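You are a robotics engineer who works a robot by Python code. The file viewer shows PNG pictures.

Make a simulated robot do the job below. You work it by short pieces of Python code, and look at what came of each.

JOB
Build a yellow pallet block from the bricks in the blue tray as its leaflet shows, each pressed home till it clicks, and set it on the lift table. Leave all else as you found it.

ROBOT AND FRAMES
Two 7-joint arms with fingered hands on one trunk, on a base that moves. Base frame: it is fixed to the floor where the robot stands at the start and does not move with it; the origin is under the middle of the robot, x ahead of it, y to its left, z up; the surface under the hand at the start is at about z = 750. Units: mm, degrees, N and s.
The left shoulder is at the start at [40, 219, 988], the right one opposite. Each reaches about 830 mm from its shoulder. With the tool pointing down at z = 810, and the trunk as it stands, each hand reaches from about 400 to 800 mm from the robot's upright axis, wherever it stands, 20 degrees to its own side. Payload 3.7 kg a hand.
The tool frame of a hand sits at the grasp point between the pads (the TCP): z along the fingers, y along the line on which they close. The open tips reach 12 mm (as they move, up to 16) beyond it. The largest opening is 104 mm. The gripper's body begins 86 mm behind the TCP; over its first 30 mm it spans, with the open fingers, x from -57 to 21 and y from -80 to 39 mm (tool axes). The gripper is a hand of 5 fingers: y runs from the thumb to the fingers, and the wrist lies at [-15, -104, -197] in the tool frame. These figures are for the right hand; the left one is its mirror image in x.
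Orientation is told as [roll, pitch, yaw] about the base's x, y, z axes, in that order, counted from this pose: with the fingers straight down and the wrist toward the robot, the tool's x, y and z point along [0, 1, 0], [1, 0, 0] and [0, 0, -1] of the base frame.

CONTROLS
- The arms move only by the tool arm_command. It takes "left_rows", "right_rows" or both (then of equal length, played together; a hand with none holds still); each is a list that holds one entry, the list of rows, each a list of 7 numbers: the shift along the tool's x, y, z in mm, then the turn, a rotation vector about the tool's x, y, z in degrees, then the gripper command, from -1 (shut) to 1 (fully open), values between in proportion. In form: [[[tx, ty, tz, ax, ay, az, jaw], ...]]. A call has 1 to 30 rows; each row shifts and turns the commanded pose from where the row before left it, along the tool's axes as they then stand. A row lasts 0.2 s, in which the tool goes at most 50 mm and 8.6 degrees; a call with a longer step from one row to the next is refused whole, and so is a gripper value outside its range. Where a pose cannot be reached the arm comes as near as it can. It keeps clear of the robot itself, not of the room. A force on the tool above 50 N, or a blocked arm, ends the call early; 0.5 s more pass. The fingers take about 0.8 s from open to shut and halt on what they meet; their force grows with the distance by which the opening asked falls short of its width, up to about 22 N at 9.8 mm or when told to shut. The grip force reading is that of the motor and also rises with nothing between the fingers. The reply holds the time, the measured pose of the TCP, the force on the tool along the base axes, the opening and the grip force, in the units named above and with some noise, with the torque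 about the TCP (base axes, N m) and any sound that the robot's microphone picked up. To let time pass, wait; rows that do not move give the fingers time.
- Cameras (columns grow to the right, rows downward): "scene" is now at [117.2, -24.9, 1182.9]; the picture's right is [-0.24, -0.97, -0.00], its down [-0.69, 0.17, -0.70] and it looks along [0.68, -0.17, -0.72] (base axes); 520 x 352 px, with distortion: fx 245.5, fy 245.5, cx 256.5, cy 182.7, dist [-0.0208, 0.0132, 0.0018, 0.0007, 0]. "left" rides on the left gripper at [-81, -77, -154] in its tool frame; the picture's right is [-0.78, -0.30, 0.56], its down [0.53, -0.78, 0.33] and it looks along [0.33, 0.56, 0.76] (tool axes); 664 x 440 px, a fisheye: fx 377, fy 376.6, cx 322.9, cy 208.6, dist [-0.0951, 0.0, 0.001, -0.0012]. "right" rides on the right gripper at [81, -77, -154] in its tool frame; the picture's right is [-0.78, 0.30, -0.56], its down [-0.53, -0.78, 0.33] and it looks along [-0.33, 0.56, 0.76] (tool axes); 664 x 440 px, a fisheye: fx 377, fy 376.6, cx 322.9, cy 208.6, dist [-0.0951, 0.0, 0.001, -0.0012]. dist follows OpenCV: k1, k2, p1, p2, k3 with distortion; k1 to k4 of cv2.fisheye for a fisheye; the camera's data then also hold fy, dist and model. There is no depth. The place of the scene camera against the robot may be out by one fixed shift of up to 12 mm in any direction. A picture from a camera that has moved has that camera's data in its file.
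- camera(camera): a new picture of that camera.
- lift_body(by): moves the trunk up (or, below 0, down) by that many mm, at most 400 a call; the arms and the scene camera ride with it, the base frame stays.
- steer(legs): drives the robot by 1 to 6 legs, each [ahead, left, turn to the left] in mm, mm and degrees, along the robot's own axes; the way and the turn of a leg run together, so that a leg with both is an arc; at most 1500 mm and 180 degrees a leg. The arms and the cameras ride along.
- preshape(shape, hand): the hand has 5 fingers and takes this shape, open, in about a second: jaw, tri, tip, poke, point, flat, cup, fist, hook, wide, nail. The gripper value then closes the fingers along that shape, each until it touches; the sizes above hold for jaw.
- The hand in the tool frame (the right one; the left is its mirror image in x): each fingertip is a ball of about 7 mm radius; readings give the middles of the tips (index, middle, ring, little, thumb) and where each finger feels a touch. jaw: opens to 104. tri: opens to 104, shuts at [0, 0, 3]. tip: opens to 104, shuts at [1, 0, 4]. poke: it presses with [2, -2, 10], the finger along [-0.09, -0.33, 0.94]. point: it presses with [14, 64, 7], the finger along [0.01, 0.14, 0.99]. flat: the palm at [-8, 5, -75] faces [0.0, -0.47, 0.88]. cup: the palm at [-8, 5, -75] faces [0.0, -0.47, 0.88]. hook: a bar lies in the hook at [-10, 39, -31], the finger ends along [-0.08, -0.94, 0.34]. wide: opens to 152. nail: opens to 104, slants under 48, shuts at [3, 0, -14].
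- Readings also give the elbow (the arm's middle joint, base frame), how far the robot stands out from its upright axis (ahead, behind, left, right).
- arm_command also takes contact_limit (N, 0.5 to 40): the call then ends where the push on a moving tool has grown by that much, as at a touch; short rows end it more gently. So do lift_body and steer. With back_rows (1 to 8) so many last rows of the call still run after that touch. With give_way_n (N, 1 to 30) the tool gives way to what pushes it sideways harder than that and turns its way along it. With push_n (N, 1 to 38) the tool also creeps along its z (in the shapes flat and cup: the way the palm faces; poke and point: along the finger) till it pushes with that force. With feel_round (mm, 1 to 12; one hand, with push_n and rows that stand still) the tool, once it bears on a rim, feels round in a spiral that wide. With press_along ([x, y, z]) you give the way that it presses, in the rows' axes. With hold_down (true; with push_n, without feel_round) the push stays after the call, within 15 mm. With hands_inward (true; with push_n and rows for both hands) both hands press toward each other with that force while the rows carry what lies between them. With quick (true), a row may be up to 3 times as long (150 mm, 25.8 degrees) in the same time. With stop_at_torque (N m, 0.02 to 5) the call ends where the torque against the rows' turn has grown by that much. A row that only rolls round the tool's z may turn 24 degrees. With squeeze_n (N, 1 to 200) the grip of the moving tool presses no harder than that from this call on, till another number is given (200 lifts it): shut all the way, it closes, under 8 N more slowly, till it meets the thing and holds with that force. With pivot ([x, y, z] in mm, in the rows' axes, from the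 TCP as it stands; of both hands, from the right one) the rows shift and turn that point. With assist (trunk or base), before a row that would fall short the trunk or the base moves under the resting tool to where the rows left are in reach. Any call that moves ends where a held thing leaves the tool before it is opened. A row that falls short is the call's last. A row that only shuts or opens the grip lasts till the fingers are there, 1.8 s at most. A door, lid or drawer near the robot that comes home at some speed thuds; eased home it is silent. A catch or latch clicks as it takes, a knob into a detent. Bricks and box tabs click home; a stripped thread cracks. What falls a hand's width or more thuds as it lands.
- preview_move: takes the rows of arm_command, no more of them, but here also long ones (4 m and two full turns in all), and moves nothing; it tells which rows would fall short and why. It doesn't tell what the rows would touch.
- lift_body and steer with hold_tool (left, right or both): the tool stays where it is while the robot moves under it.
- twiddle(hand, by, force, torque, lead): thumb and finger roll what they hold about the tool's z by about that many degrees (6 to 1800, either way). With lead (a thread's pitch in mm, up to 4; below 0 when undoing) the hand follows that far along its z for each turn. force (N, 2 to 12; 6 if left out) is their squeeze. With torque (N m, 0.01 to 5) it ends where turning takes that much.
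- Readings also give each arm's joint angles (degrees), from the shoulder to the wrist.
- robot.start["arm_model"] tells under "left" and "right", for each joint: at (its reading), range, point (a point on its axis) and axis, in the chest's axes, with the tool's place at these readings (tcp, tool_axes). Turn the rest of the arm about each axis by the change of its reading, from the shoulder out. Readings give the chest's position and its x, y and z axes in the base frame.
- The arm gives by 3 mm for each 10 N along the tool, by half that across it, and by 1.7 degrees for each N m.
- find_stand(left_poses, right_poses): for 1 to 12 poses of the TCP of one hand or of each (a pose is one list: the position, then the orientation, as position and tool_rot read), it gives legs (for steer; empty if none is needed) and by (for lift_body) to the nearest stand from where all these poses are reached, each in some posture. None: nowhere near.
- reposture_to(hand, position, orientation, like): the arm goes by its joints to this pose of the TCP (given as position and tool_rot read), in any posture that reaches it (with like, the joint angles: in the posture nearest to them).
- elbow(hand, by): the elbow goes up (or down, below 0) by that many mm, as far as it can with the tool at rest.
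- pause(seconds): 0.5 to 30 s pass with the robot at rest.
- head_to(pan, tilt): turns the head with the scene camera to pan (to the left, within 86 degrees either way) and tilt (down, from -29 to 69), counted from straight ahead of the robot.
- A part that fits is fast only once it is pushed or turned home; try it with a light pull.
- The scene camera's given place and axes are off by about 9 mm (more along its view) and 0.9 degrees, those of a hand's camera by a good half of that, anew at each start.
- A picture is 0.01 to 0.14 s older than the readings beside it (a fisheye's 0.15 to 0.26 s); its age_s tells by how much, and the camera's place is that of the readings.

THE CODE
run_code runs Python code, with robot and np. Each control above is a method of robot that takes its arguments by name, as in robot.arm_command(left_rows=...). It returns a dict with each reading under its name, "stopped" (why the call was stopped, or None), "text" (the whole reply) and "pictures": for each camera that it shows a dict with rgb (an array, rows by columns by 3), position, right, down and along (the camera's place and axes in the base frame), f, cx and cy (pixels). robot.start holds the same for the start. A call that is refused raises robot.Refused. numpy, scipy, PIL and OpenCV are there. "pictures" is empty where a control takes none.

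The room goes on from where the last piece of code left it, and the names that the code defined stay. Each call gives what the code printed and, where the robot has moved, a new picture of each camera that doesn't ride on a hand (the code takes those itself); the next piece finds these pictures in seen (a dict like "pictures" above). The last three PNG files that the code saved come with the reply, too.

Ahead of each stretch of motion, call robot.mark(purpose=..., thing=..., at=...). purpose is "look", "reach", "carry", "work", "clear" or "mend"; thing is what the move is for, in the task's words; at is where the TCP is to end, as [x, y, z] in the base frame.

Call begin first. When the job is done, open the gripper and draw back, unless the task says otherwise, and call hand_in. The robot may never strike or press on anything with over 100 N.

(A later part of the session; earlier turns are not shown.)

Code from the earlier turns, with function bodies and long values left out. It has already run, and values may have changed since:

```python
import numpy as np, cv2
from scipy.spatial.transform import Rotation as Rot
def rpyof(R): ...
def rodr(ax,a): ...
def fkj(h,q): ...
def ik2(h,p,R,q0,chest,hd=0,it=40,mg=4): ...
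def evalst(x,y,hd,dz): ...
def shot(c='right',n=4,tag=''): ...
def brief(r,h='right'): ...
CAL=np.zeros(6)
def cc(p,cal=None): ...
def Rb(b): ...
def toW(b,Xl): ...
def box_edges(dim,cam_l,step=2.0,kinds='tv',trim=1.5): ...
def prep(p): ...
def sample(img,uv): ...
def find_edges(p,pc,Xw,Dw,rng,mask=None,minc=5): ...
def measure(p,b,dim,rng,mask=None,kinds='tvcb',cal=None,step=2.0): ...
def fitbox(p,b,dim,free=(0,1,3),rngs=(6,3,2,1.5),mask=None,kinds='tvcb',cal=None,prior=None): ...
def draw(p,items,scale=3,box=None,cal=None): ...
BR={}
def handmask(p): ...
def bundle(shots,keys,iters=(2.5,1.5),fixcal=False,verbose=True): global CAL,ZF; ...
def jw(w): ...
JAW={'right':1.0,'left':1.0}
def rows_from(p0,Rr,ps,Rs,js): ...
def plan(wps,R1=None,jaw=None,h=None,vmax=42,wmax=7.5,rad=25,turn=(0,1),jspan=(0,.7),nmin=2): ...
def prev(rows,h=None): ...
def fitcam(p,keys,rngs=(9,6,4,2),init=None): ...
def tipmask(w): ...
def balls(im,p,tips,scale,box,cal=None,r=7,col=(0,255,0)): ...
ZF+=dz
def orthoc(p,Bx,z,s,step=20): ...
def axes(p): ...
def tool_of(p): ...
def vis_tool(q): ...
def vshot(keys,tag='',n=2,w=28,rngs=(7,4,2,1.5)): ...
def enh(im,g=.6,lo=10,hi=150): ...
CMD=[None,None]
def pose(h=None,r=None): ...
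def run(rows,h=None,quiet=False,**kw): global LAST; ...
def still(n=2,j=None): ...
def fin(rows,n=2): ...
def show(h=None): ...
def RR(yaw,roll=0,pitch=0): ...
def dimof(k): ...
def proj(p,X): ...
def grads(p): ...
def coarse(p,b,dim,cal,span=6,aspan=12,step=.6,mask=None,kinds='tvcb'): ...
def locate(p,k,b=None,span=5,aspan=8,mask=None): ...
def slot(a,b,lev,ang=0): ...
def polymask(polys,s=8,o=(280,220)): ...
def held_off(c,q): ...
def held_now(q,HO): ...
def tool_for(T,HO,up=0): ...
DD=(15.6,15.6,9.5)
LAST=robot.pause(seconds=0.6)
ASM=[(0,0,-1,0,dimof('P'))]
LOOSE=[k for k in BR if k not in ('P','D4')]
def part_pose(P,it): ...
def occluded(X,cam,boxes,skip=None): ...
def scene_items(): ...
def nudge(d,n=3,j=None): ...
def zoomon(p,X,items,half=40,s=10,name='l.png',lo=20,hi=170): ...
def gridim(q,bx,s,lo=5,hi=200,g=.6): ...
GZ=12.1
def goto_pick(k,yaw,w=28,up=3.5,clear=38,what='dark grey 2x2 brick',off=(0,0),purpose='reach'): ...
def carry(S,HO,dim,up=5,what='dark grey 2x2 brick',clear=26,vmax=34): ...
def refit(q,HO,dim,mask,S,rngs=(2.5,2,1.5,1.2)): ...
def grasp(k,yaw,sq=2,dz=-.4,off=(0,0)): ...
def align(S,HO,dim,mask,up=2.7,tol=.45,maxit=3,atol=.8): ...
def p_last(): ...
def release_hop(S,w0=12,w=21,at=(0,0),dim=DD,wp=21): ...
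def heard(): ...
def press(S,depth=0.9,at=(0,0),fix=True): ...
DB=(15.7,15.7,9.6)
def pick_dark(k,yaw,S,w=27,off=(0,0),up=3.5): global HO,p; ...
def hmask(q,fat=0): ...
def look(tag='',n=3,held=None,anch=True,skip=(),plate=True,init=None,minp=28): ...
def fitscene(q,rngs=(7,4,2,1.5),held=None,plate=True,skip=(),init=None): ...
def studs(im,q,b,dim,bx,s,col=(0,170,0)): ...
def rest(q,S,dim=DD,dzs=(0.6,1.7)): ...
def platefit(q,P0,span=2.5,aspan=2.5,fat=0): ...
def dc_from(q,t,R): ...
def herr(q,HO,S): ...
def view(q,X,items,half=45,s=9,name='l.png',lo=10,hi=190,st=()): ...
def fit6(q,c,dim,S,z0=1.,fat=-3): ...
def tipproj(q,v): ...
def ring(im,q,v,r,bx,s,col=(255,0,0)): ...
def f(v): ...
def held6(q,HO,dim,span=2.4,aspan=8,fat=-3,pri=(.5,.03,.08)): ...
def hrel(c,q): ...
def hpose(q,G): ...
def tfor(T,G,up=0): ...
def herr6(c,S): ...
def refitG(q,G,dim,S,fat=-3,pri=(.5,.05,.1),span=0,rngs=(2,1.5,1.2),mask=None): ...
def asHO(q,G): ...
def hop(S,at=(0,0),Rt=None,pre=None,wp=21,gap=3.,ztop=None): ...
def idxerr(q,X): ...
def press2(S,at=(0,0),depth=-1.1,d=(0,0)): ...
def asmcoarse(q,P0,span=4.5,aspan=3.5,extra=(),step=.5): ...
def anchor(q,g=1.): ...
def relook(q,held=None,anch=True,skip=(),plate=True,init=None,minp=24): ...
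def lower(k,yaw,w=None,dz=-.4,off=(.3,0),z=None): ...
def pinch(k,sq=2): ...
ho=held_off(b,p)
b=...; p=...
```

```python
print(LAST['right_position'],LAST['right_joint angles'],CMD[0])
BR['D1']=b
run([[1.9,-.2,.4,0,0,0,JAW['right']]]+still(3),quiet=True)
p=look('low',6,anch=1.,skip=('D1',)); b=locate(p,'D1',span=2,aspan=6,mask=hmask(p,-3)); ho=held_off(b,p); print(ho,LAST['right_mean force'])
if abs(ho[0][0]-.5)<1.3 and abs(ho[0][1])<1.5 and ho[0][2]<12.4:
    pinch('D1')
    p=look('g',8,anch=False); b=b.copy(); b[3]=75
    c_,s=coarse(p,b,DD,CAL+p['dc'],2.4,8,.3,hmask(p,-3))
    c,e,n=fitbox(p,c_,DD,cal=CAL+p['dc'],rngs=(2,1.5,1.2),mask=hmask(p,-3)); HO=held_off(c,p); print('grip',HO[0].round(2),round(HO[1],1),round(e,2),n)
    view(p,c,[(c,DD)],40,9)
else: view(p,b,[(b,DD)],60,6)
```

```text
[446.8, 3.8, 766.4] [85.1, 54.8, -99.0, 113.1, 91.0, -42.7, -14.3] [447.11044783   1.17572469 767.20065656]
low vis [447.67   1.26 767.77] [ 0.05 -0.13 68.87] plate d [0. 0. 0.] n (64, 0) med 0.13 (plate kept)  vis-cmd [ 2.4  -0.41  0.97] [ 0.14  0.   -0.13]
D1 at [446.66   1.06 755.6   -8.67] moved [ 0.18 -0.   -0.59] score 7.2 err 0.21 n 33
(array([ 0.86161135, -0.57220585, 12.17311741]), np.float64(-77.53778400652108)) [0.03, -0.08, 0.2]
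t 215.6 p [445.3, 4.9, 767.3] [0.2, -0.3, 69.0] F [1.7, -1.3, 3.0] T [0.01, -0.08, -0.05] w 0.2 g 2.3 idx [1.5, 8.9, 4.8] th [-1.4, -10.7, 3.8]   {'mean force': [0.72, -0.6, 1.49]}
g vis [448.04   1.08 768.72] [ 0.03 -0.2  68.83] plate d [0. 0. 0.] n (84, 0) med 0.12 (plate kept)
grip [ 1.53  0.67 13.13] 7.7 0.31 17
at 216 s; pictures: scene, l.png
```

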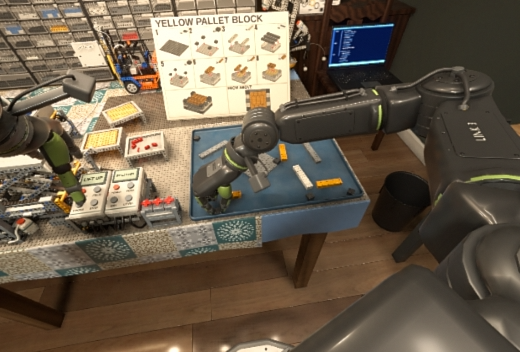

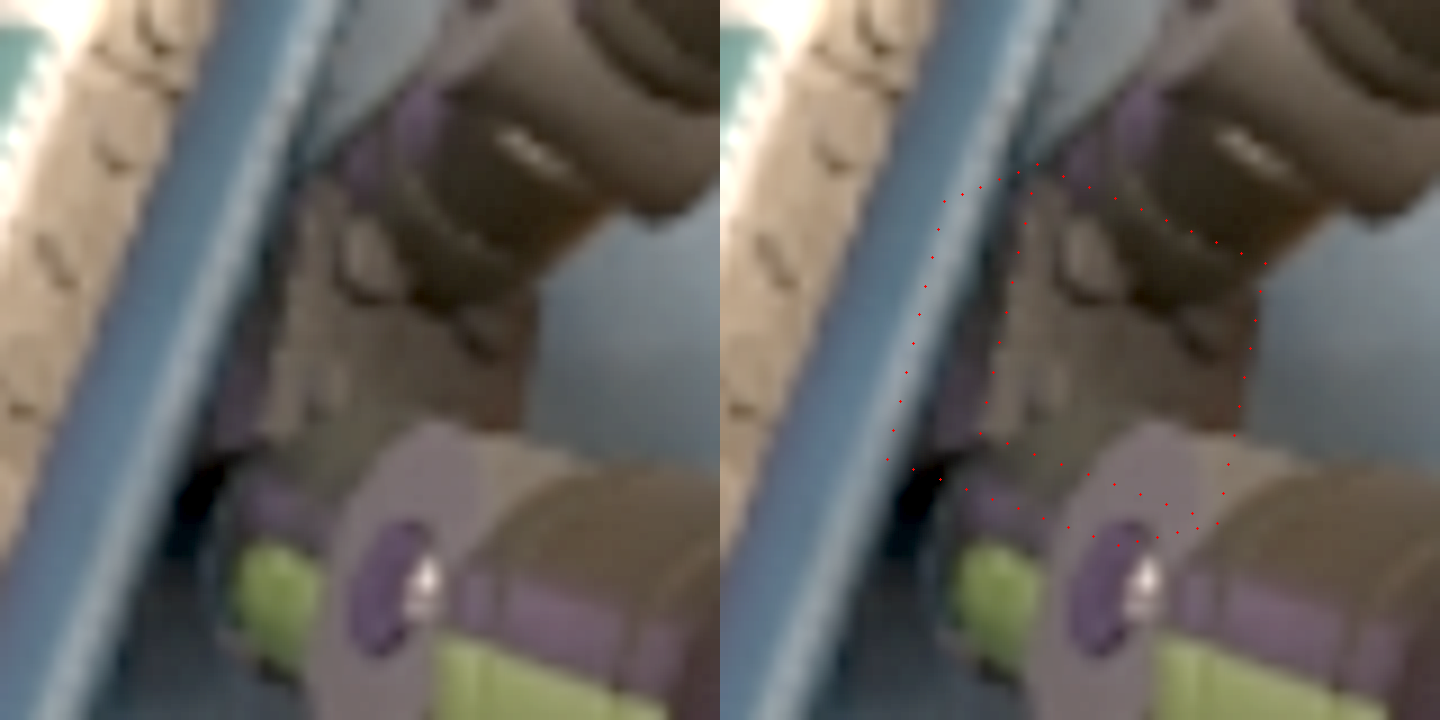

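```python
HO=(np.array([1.0,-.3,12.8]),7.)
S=(32,40,0,90)
q=carry(S,HO,DD,up=4.5)
c,h=held6(q,HO,DD)
view(q,c,[(c,DD),(BR['P'],ASM[0][4],(255,0,255))],40,10,st=[(BR['P'],ASM[0][4])])
```

```text
t 218.3 p [545.9, -111.6, 773.1] [0.0, 0.2, 101.5] F [-0.5, 0.3, 0.0] T [0.01, 0.02, -0.01] w 0.2 g 2.4 idx [1.5, 8.9, 4.8] th [-1.4, -10.7, 3.8]   {'mean force': [0.34, -0.09, 0.19], 'touch': [[0.5, 6.4, 5.3], None, None, None, [1.0, -8.8, 4.3]]}
hover vis [ 549.94 -115.83  775.02] [ -0.17   0.39 101.06] plate d [-0.43  2.42 -1.  ] n (238, 217) med 0.13   vis-cmd [-0.43 -0.94 -1.08] [-0.35 -0.25 -0.3 ]
held [ 0.86 -0.52 12.77] 7.2 tilt [-1.9  3.5] e 0.16 n 23
at 218 s; pictures: scene, l.png
```

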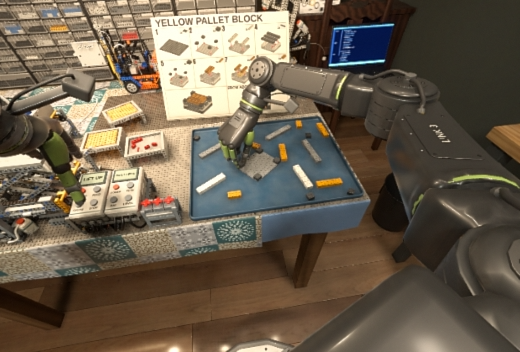

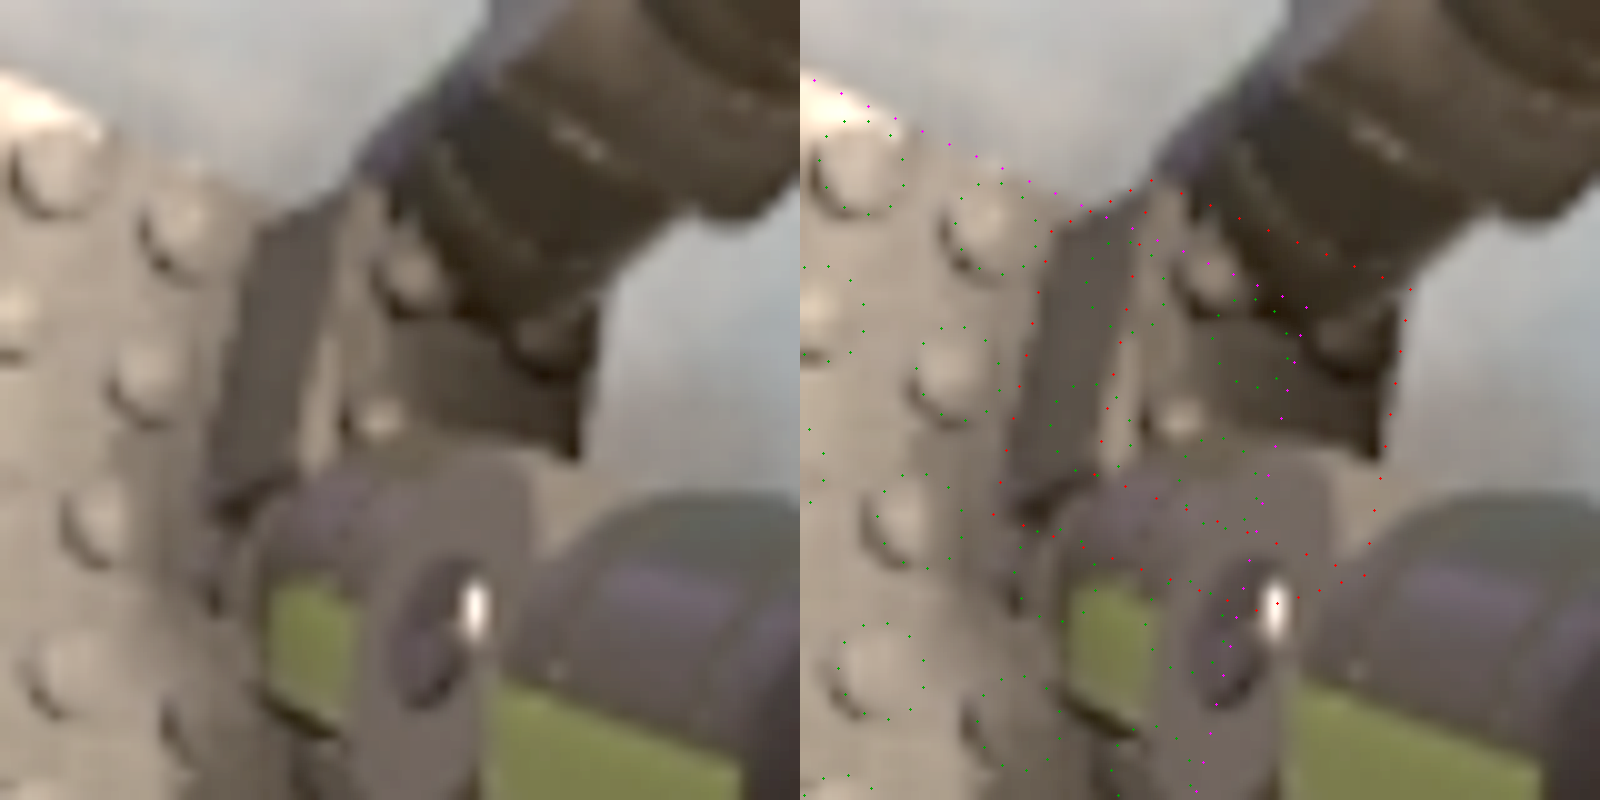

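```python
def place_align(S,HO,dim,up=2.3,tol=.45,maxit=3,bias=(0,0,0)):
    # bias in plate frame (a,b,yaw)
    global q
    for it in range(maxit):
        T=slot(*S); T=T+np.r_[Rb(BR['P'])@[bias[0],bias[1],0],bias[2]]
        tp,Rt=tool_for(T,HO,up)
        ang=np.degrees(np.linalg.norm(Rot.from_matrix(Rt@CMD[1].T).as_rotvec()))
        if ang<.5: Rt=CMD[1]; tp=T[:3]+[0,0,up]-Rt@HO[0]
        run(fin(plan([tp],Rt,vmax=2.5,wmax=3,nmin=1),4),quiet=True)
        q=look('al',8,(HO,dim)); e=herr(q,HO,S); e[[0,1,3]]-=bias; print('   err',e.round(2),LAST['right_mean force'],LAST['stopped'] or '')
        if np.hypot(*e[:2])<tol: break
    return e
HO=(np.array([.8,-.45,12.8]),6.2)
e=place_align(S,HO,DD,up=2.4,bias=(0,-.3,0))
c,h=held6(q,HO,DD,span=.9,aspan=3); print(herr6(c,S).round(2))
view(q,c,[(c,DD),(BR['P'],ASM[0][4],(255,0,255))],40,10,st=[(BR['P'],ASM[0][4])])
```

```text
al vis [ 550.5  -112.37  773.39] [ -0.18   0.4  101.05] plate d [-0.01 -0.02  0.01] n (228, 211) med 0.12   vis-cmd [-0.1   0.53 -0.61] [-0.08 -0.06 -0.07]
   err [ 0.09  0.52  1.79 -0.13] [0.15, 0.17, 0.07] 
al vis [ 550.59 -112.74  774.06] [ -0.19   0.42 101.03] plate d [-0.01  0.03  0.02] n (231, 208) med 0.13   vis-cmd [0.02 0.16 0.06] [-0.04 -0.02 -0.03]
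   err [ 0.08  0.09  2.46 -0.16] [-0.08, 0.01, -0.35] 
held [ 0.85 -0.56 12.79] 6.4 tilt [-2.1  3.7] e 0.18 n 24
[ 0.02 -0.31  2.47  0.08 -2.06  3.74]
at 221 s; pictures: scene, l.png
```

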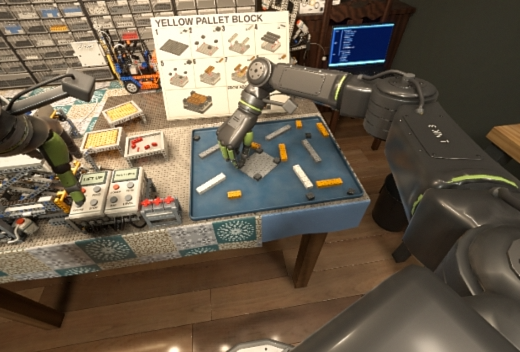

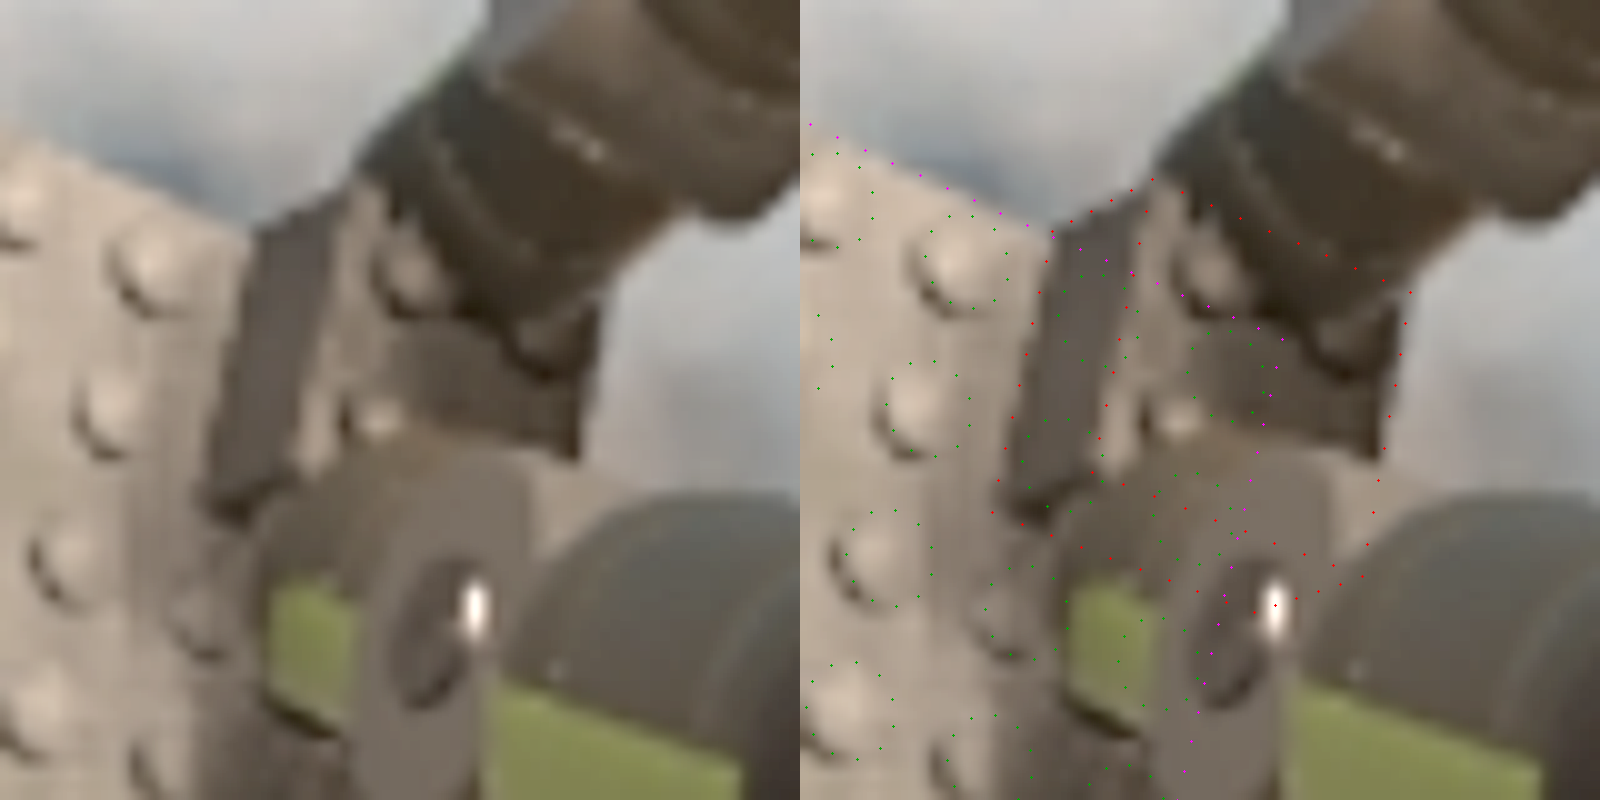

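```python
run([nudge([0,0,-1.3],0)[0],nudge([0,0,-1.1],0)[0]]+still(3))
q=look('in',8,(HO,DD),anch=False); print(herr(q,HO,S).round(2))
run([[0,-.4,0,0,0,0,jw(5)]]+still(3,jw(5)))
q=look('ease',10,(HO,DD),anch=False)
def rest2(q,S,dim,dzs=(.6,1.1),fat=-4,span=2.1):
    T=slot(*S); mk=hmask(q,fat)
    for dz in dzs:
        c0_,s=coarse(q,T+[0,0,dz,0],dim,CAL+q['dc'],span,8 if dim[0]<20 else 2,.3,mk)
        c,e,n=fitbox(q,c0_,dim,cal=CAL+q['dc'],rngs=(1.5,1.2),mask=mk); print('  rest',herr6(c,S).round(2),round(e,2),n,round(s,1))
    return c
c=rest2(q,S,DD)
view(q,c,[(c,DD),(BR['P'],ASM[0][4],(255,0,255))],40,10,st=[(BR['P'],ASM[0][4])])
```

```text
t 221.8 p [548.0, -109.3, 770.1] [0.0, 0.2, 101.4] F [0.1, 0.2, 1.7] T [-0.01, 0.04, -0.03] w 0.2 g 1.6 idx [1.5, 8.9, 4.8] th [-1.4, -10.7, 3.8]   {'mean force': [0.3, -0.01, 1.48], 'touch': [[1.4, 8.0, 4.8], None, None, None, [0.3, -8.9, 3.5]]}
in vis [ 550.2  -112.61  772.64] [ -0.18   0.42 101.03] plate d [ 0.02 -0.03 -0.03] n (227, 199) med 0.13 
[-0.27  0.09  1.04 -0.14]
t 223.2 p [546.6, -110.2, 771.6] [0.0, 0.2, 101.5] F [0.1, -0.1, 0.1] T [0.03, 0.01, 0.0] w 5.3 g 0.0 idx [0.9, 10.8, 4.4] th [0.5, -10.9, 3.5]   {'mean force': [0.14, 0.13, -0.1], 'touch': [[1.5, 7.9, 3.5], None, None, None, [0.4, -8.0, 2.9]]}
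ease vis [ 549.72 -113.75  772.16] [ -0.17   0.38 101.06] plate d [0.01 0.06 0.03] n (230, 205) med 0.13 
  rest [-0.67  0.33  0.6  -4.17] 0.25 24 6.3
  rest [-0.98  0.03  1.1  -3.76] 0.21 24 6.3
at 223 s; pictures: scene, l.png
```

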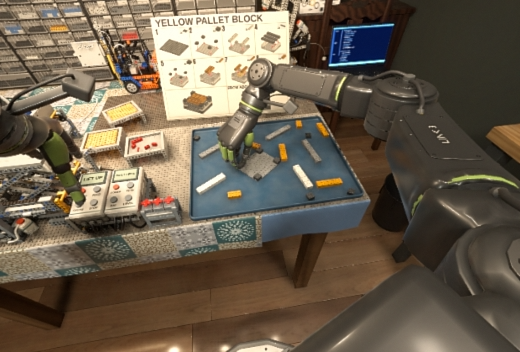

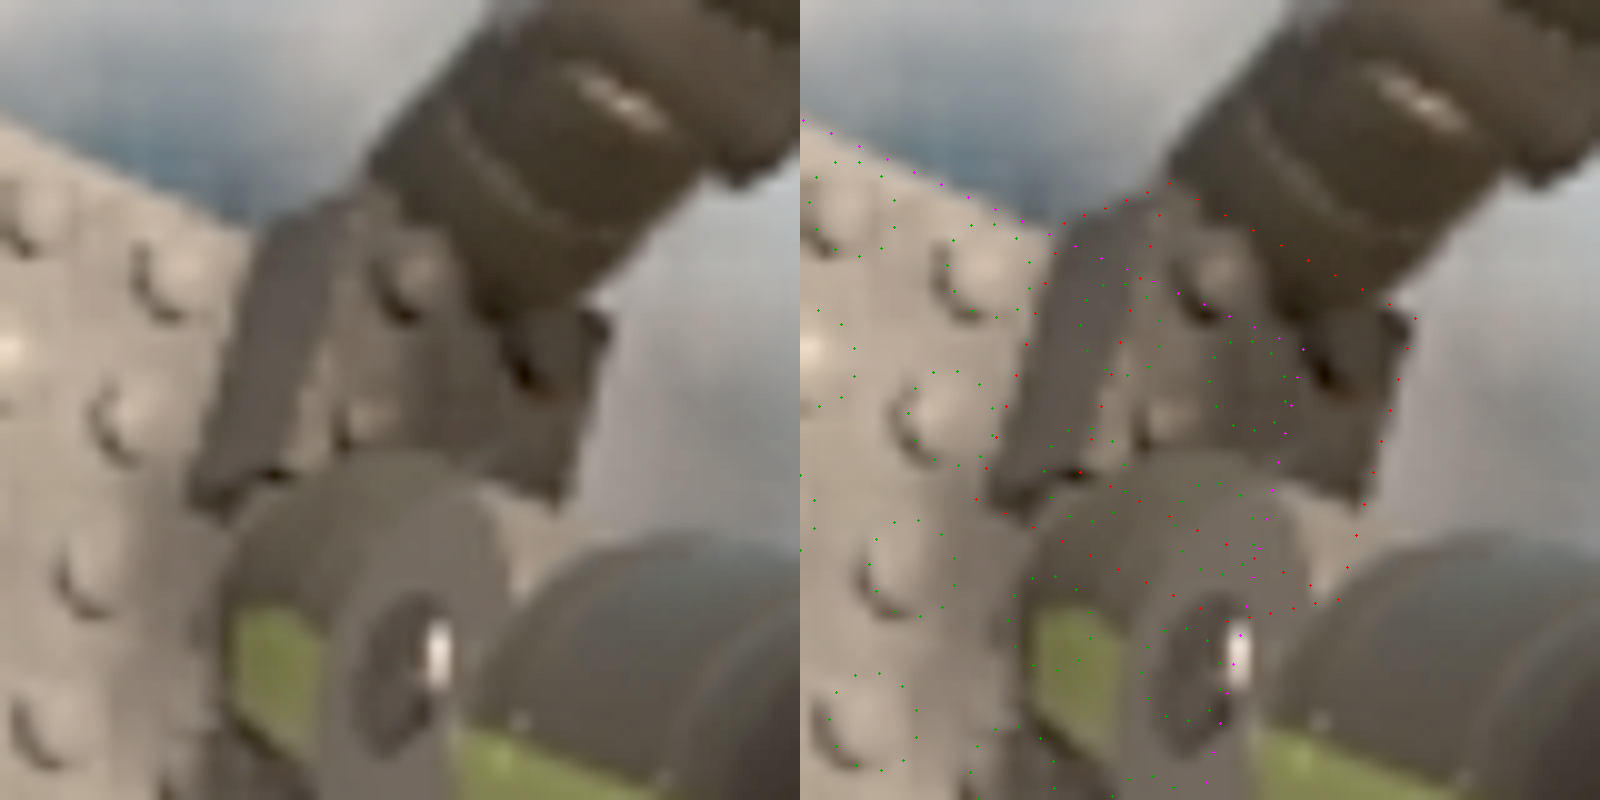

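```python
def twist(C0,ang,d):
    Rz=rodr((0,0,1),np.radians(ang)); tp=C0+Rz@(CMD[0]-C0)+Rb(BR['P'])@np.array(d,float)
    run(fin(plan([tp],Rz@CMD[1],vmax=1.2,wmax=2.5,nmin=1),4))
twist(c[:3],3.8,[.7,.1,-.5])
q=look('sq',10,(HO,DD),anch=False); c=rest2(q,S,DD)
view(q,c,[(c,DD),(BR['P'],ASM[0][4],(255,0,255))],40,10,st=[(BR['P'],ASM[0][4])])
```

```text
t 224.8 p [548.7, -108.5, 770.5] [-0.1, 0.0, 105.1] F [-0.3, 0.4, 1.7] T [0.02, 0.0, -0.01] w 3.5 g 0.0 idx [0.5, 11.4, 5.1] th [0.0, -11.5, 4.1]   {'mean force': [-0.43, 0.11, 0.84]}
sq vis [ 551.   -112.29  772.16] [ -0.12   0.27 104.71] plate d [-0.22  0.41  0.15] n (232, 215) med 0.14 
  rest [ 1.43  0.94  0.6  -0.7 ] 0.17 24 6.3
  rest [ 1.15  0.66  1.1  -0.58] 0.16 24 6.2
at 225 s; pictures: scene, l.png
```

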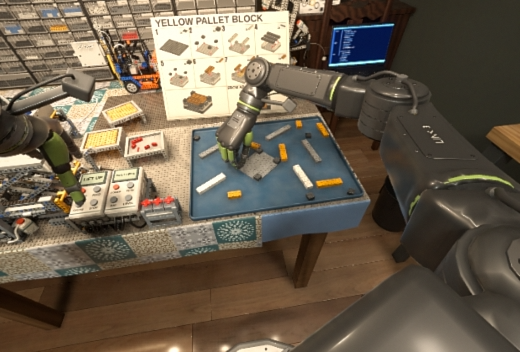

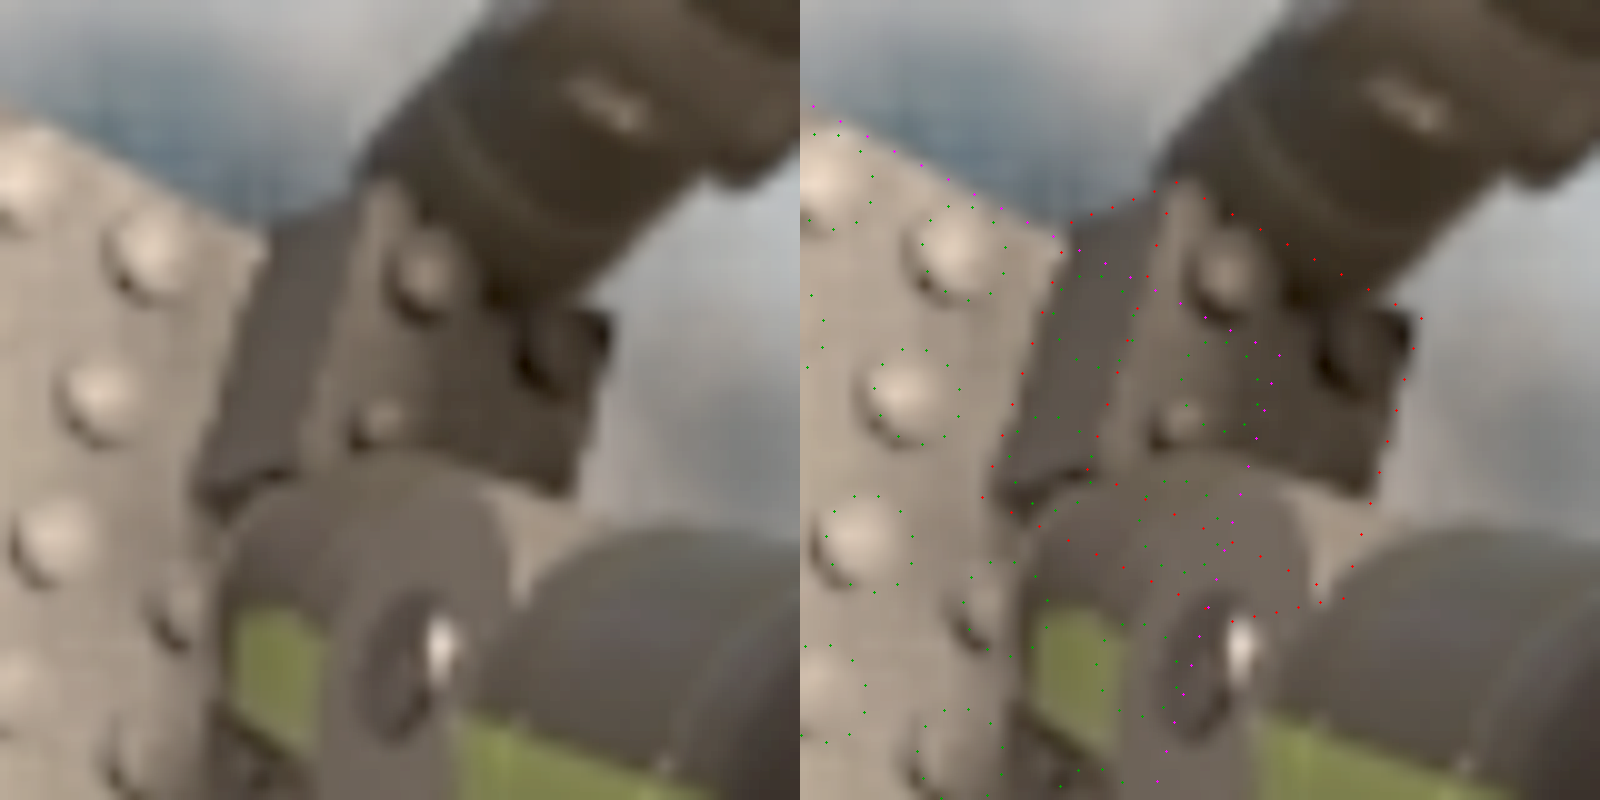

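```python
twist(c[:3],0,[-.65,-.3,0])
q=look('sq',10,(HO,DD),anch=False); c=rest2(q,S,DD,(.6,1.1,1.7))
view(q,c,[(c,DD),(BR['P'],ASM[0][4],(255,0,255))],40,10,st=[(BR['P'],ASM[0][4])])
```

```text
t 229.6 p [548.1, -109.3, 770.0] [-0.1, 0.0, 105.1] F [-0.1, -0.1, -0.2] T [-0.01, 0.02, 0.0] w 3.8 g 0.1 idx [0.5, 11.4, 5.1] th [-0.4, -11.7, 3.9]   {'mean force': [0.13, -0.11, 0.52]}
sq vis [ 550.44 -112.86  771.7 ] [ -0.1    0.23 104.71] plate d [-0.04  0.07  0.11] n (232, 216) med 0.13 
  rest [ 1.23 -0.08  0.6  -0.21] 0.13 25 6.4
  rest [ 0.95 -0.34  1.1  -0.06] 0.1 25 6.3
  rest [ 0.61 -0.59  1.7  -0.26] 0.12 26 6.3
at 230 s; pictures: scene, l.png
```

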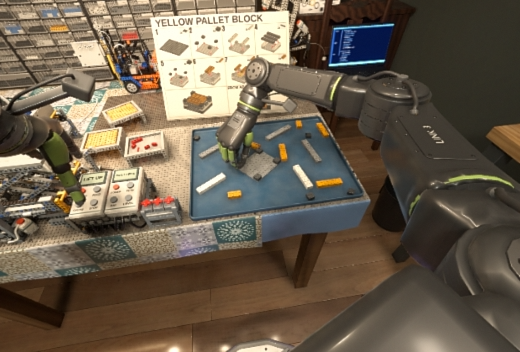

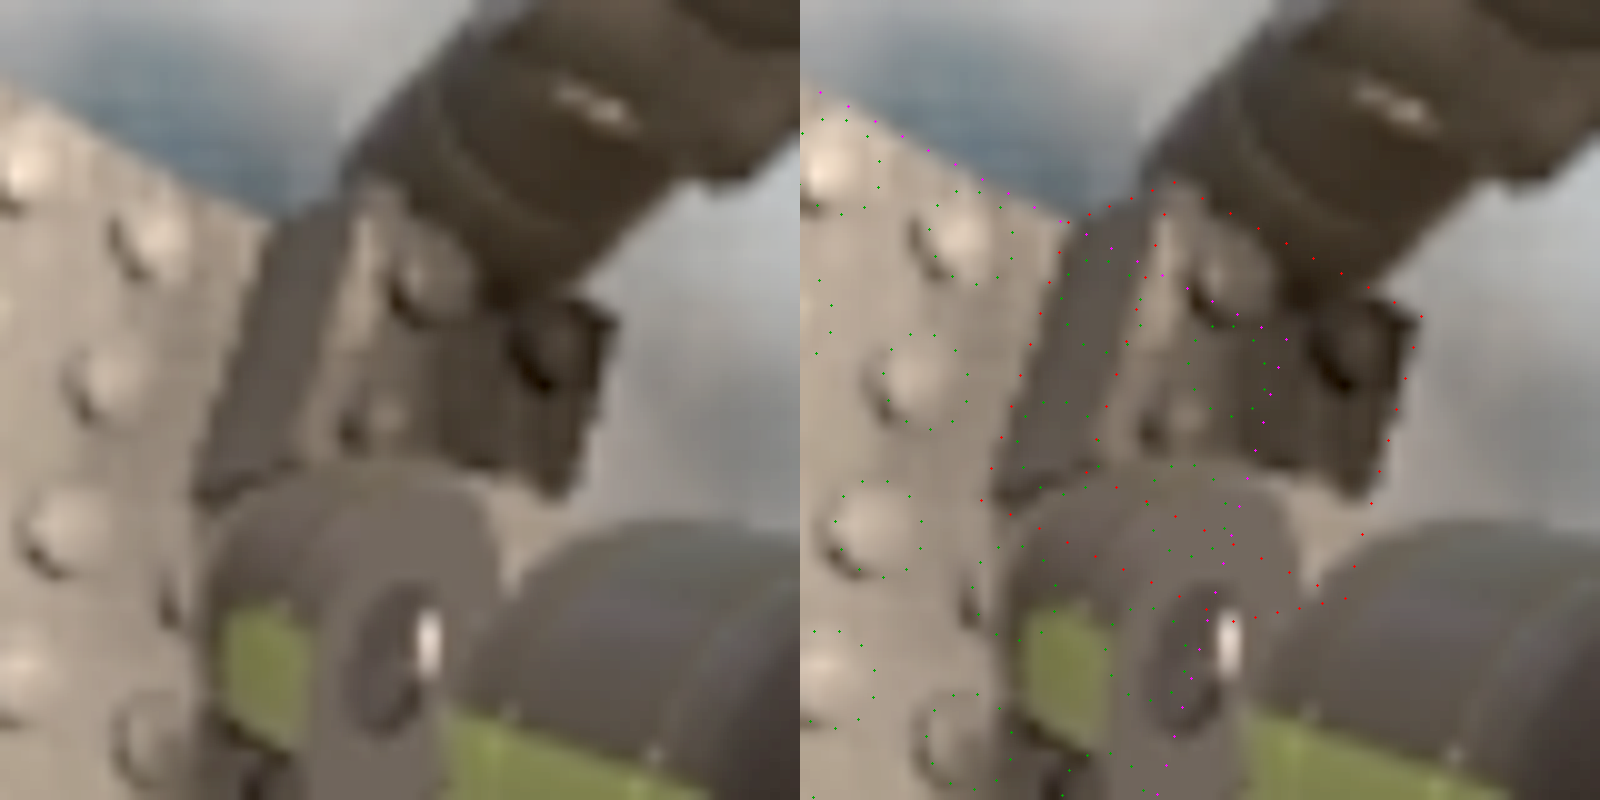

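```python
robot.mark(purpose='work',thing='dark grey 2x2 brick',at=[555,-130,767])
q=hop(S,pre=[(.7,8.2),(.5,12),(1.5,18)])
c=fit6(q,slot(*S),DD,S,1.)
print('index vs slot centre',idxerr(q,toW(slot(*S),np.array([0,0,9.6]))).round(2))
view(q,c,[(c,DD),(BR['P'],ASM[0][4],(255,0,255))],36,11,st=[(BR['P'],ASM[0][4])])
```

```text
t 232.6 p [551.3, -126.6, 784.1] [-0.1, 0.0, 105.1] F [-0.2, -0.8, -0.8] T [0.0, -0.05, -0.05] w 22.5 g 0.0 idx [0.3, 18.6, 3.9] th [-0.6, -17.4, 2.9]   {'mean force': [-0.31, -0.13, -0.04]}
hop vis [ 554.1  -129.86  785.47] [ -0.13   0.22 104.75] plate d [-0.07 -0.06  0.12] n (285, 249) med 0.15   vis-cmd [ 0.37 -0.14  0.14] [ 0.18  0.11 -0.09]
fit6 [ 1.05  0.86 -1.7  -1.46] [0.1 3.7] 0.25 40
index vs slot centre [ 0.5  -0.24  4.91]
at 233 s; pictures: scene, l.png
```

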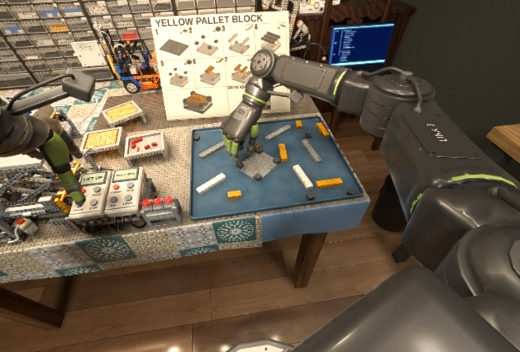

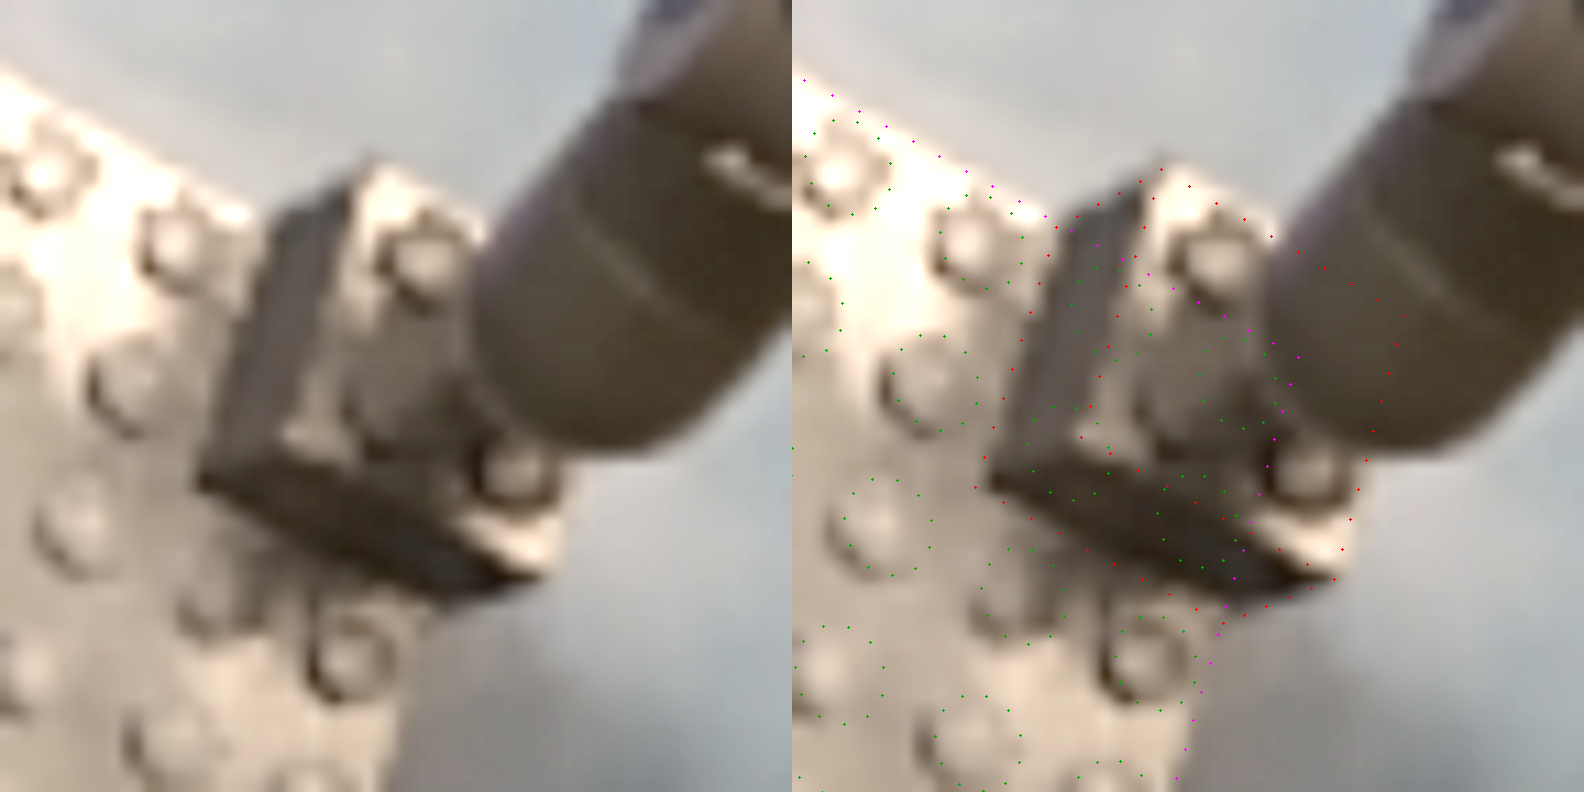

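```python
Rp=Rb(BR['P'])
ok=press2(S,d=(Rp@[-.6,.4,0])[:2]); print(ok)
q=look('pressed',8,anch=False); c=rest2(q,S,DD,(0,))
view(q,c,[(c,DD),(BR['P'],ASM[0][4],(255,0,255))],36,11)
```

```text
t 234.9 p [550.9, -123.4, 775.3] [-0.2, -0.7, 105.0] F [0.7, 0.4, 14.0] T [0.19, 0.18, -0.05] w 21.0 g 0.2 idx [0.2, 14.9, 3.7] th [-0.6, -17.4, 2.9]  ['heard: click'] {'mean force': [-0.65, 0.46, 14.66], 'touch': [[2.7, 16.9, 7.6], None, None, None, None]}
True
pressed vis [ 553.86 -126.58  776.33] [ -0.39  -0.51 104.63] plate d [-0.13  0.01  0.07] n (266, 234) med 0.14 
  rest [-0.09 -0.06  0.    0.71] 0.17 41 10.8
at 235 s; pictures: scene, l.png
```

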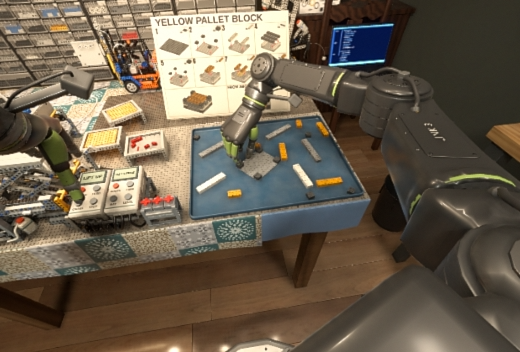

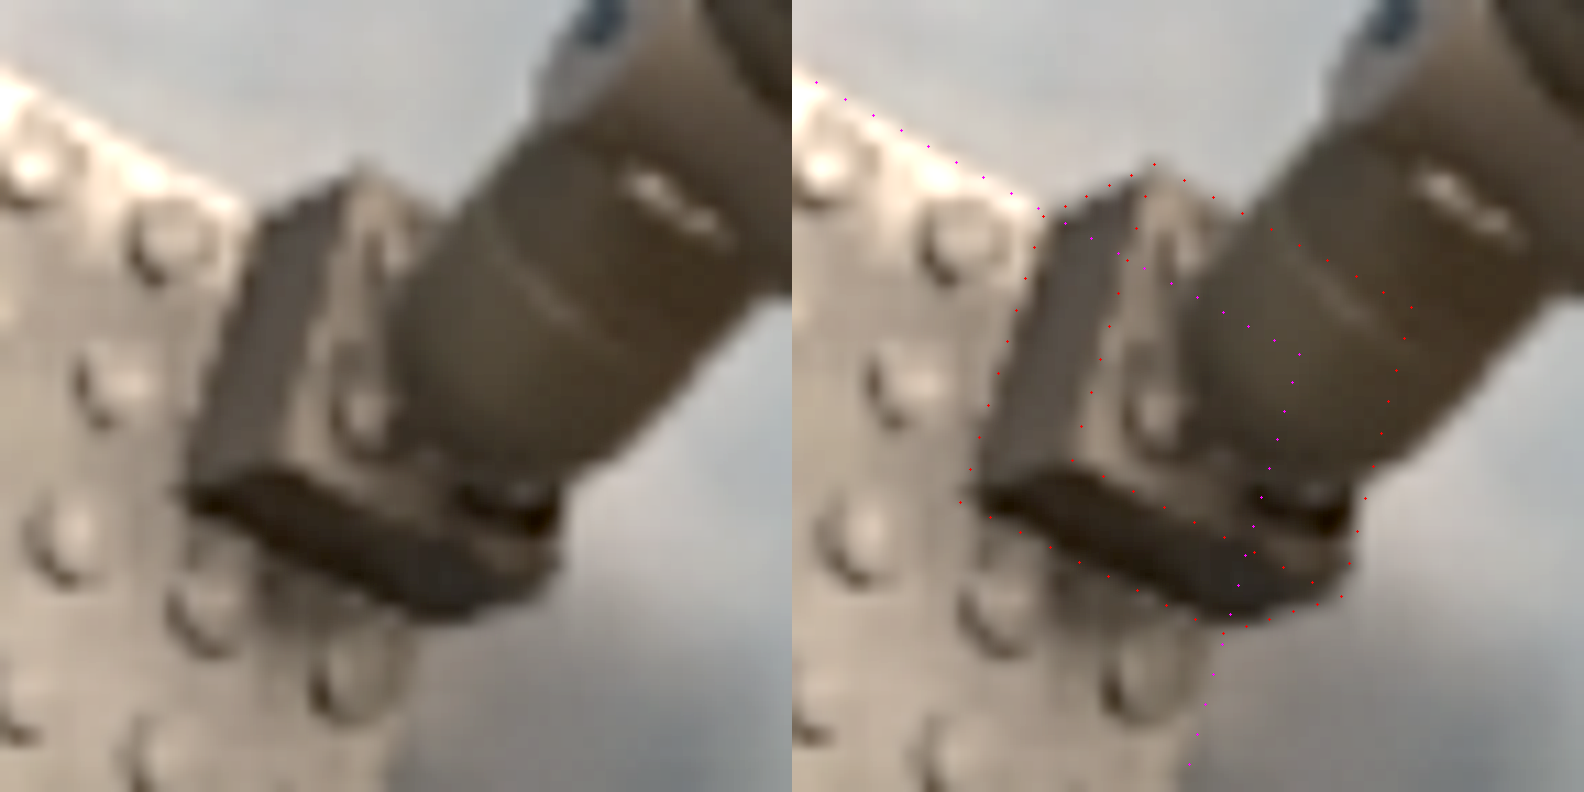

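```python
ASM.append((32,40,0,0,DB))
print(dimof('W1'),dimof('G1'),dimof('Ya'),dimof('ya'))
p=goto_pick('W1',7.5,w=27,off=(0,.7),what='white 2x10 brick')
view(p,BR['W1'],[(BR['W1'],dimof('W1'))],110,3.5,hi=255)
print(held_off(BR['W1'],p))
```

```text
(79.8, 15.8, 9.6) (95.8, 15.8, 9.6) (63.8, 15.8, 9.6) (31.8, 15.8, 9.6)
t 240.6 p [530.6, -18.0, 771.2] [0.3, 0.3, 8.2] F [-0.3, 0.2, -0.2] T [-0.04, -0.03, 0.02] w 26.3 g 0.0 idx [0.4, 19.9, 4.4] th [-0.1, -20.5, 3.1]   {'mean force': [-0.18, 0.03, 0.11]}
at W1 vis [532.75 -22.72 771.09] [0.1  0.09 7.67] plate d [-0.45  0.7  -0.02] n (80, 89) med 0.12   vis-cmd [-1.2  -0.49 -0.11] [0.09 0.1  0.17]
W1 at [533.78 -22.69 755.6  100.46] moved [-0.13 -0.76 -0.16] score 10.5 err 0.18 n 109
(array([-0.13729743,  1.05099655, 15.48705241]), np.float64(92.79303635089494))
at 241 s; pictures: scene, l.png
```

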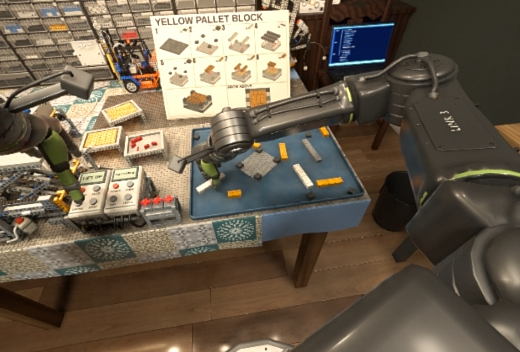

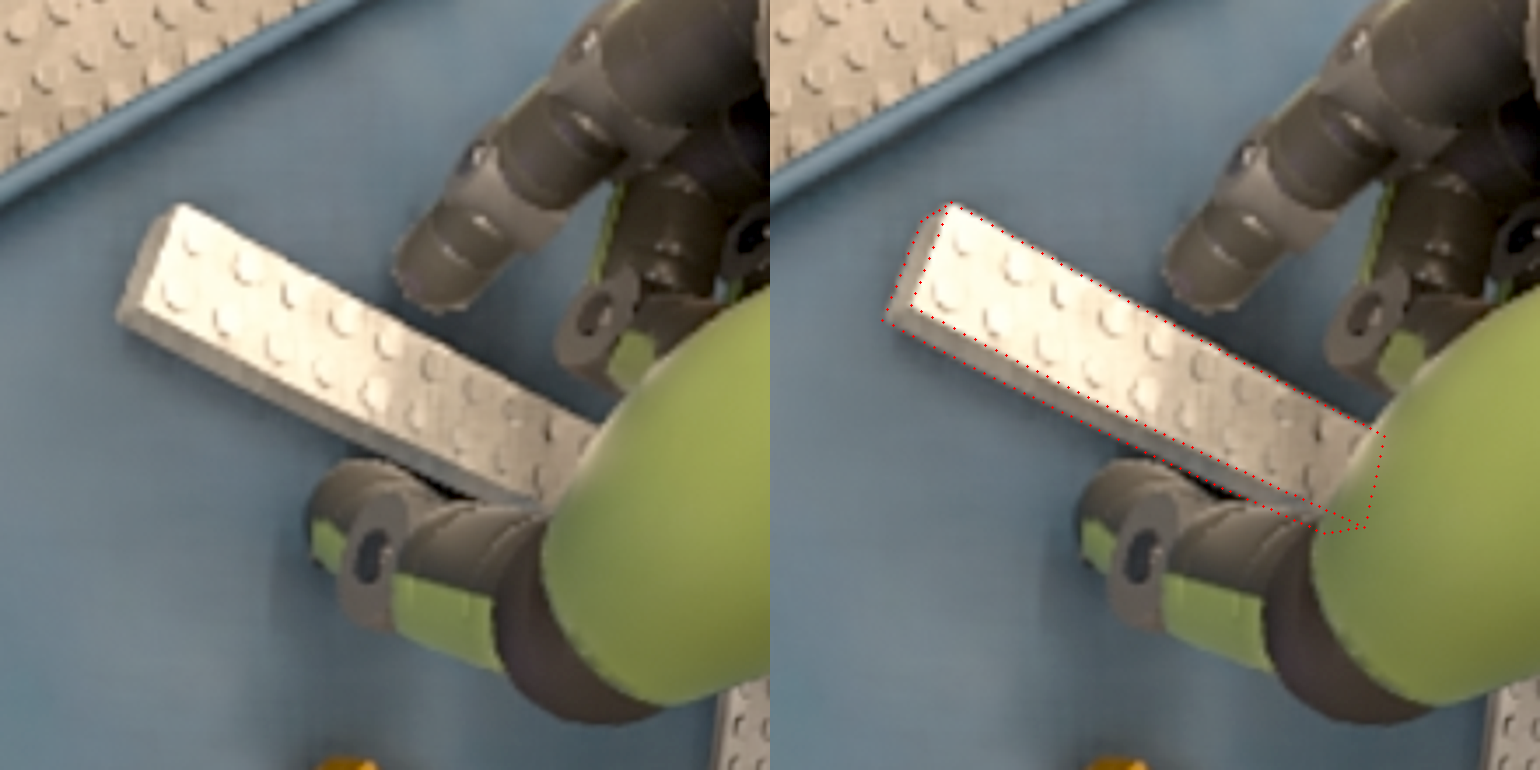

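```python
k='W1'; dim=dimof(k)
lower(k,7.6,dz=-.4,off=(.3,0))
pinch(k,4)
p=look('g',8,anch=False); b=BR[k].copy()
c_,s=coarse(p,b,dim,CAL+p['dc'],2.4,4,.3,hmask(p,-2))
c,e,n=fitbox(p,c_,dim,cal=CAL+p['dc'],rngs=(2,1.5,1.2),mask=hmask(p,-2)); HO=held_off(c,p); print('grip',HO[0].round(2),round(HO[1],1),round(e,2),n)
view(p,c,[(c,dim)],110,3.5,hi=255)
```

```text
t 243.6 p [530.7, -17.4, 773.7] [0.2, -0.2, 8.2] F [0.0, 0.4, 9.0] T [-0.05, 0.1, 0.02] w 3.4 g 3.7 idx [2.4, 1.8, 2.6] th [0.1, -8.8, 1.8]   {'mean force': [-0.06, 0.0, 2.83], 'touch': [[-0.4, 2.8, 9.3], None, None, None, [3.3, -11.5, 8.1]]}
g vis [533.88 -23.08 773.96] [ 0.23 -0.25  7.76] plate d [ 0.32 -0.18  0.25] n (90, 108) med 0.14 
grip [ 1.62 -3.75 18.35] 94.6 0.11 73
at 244 s; pictures: scene, l.png
```

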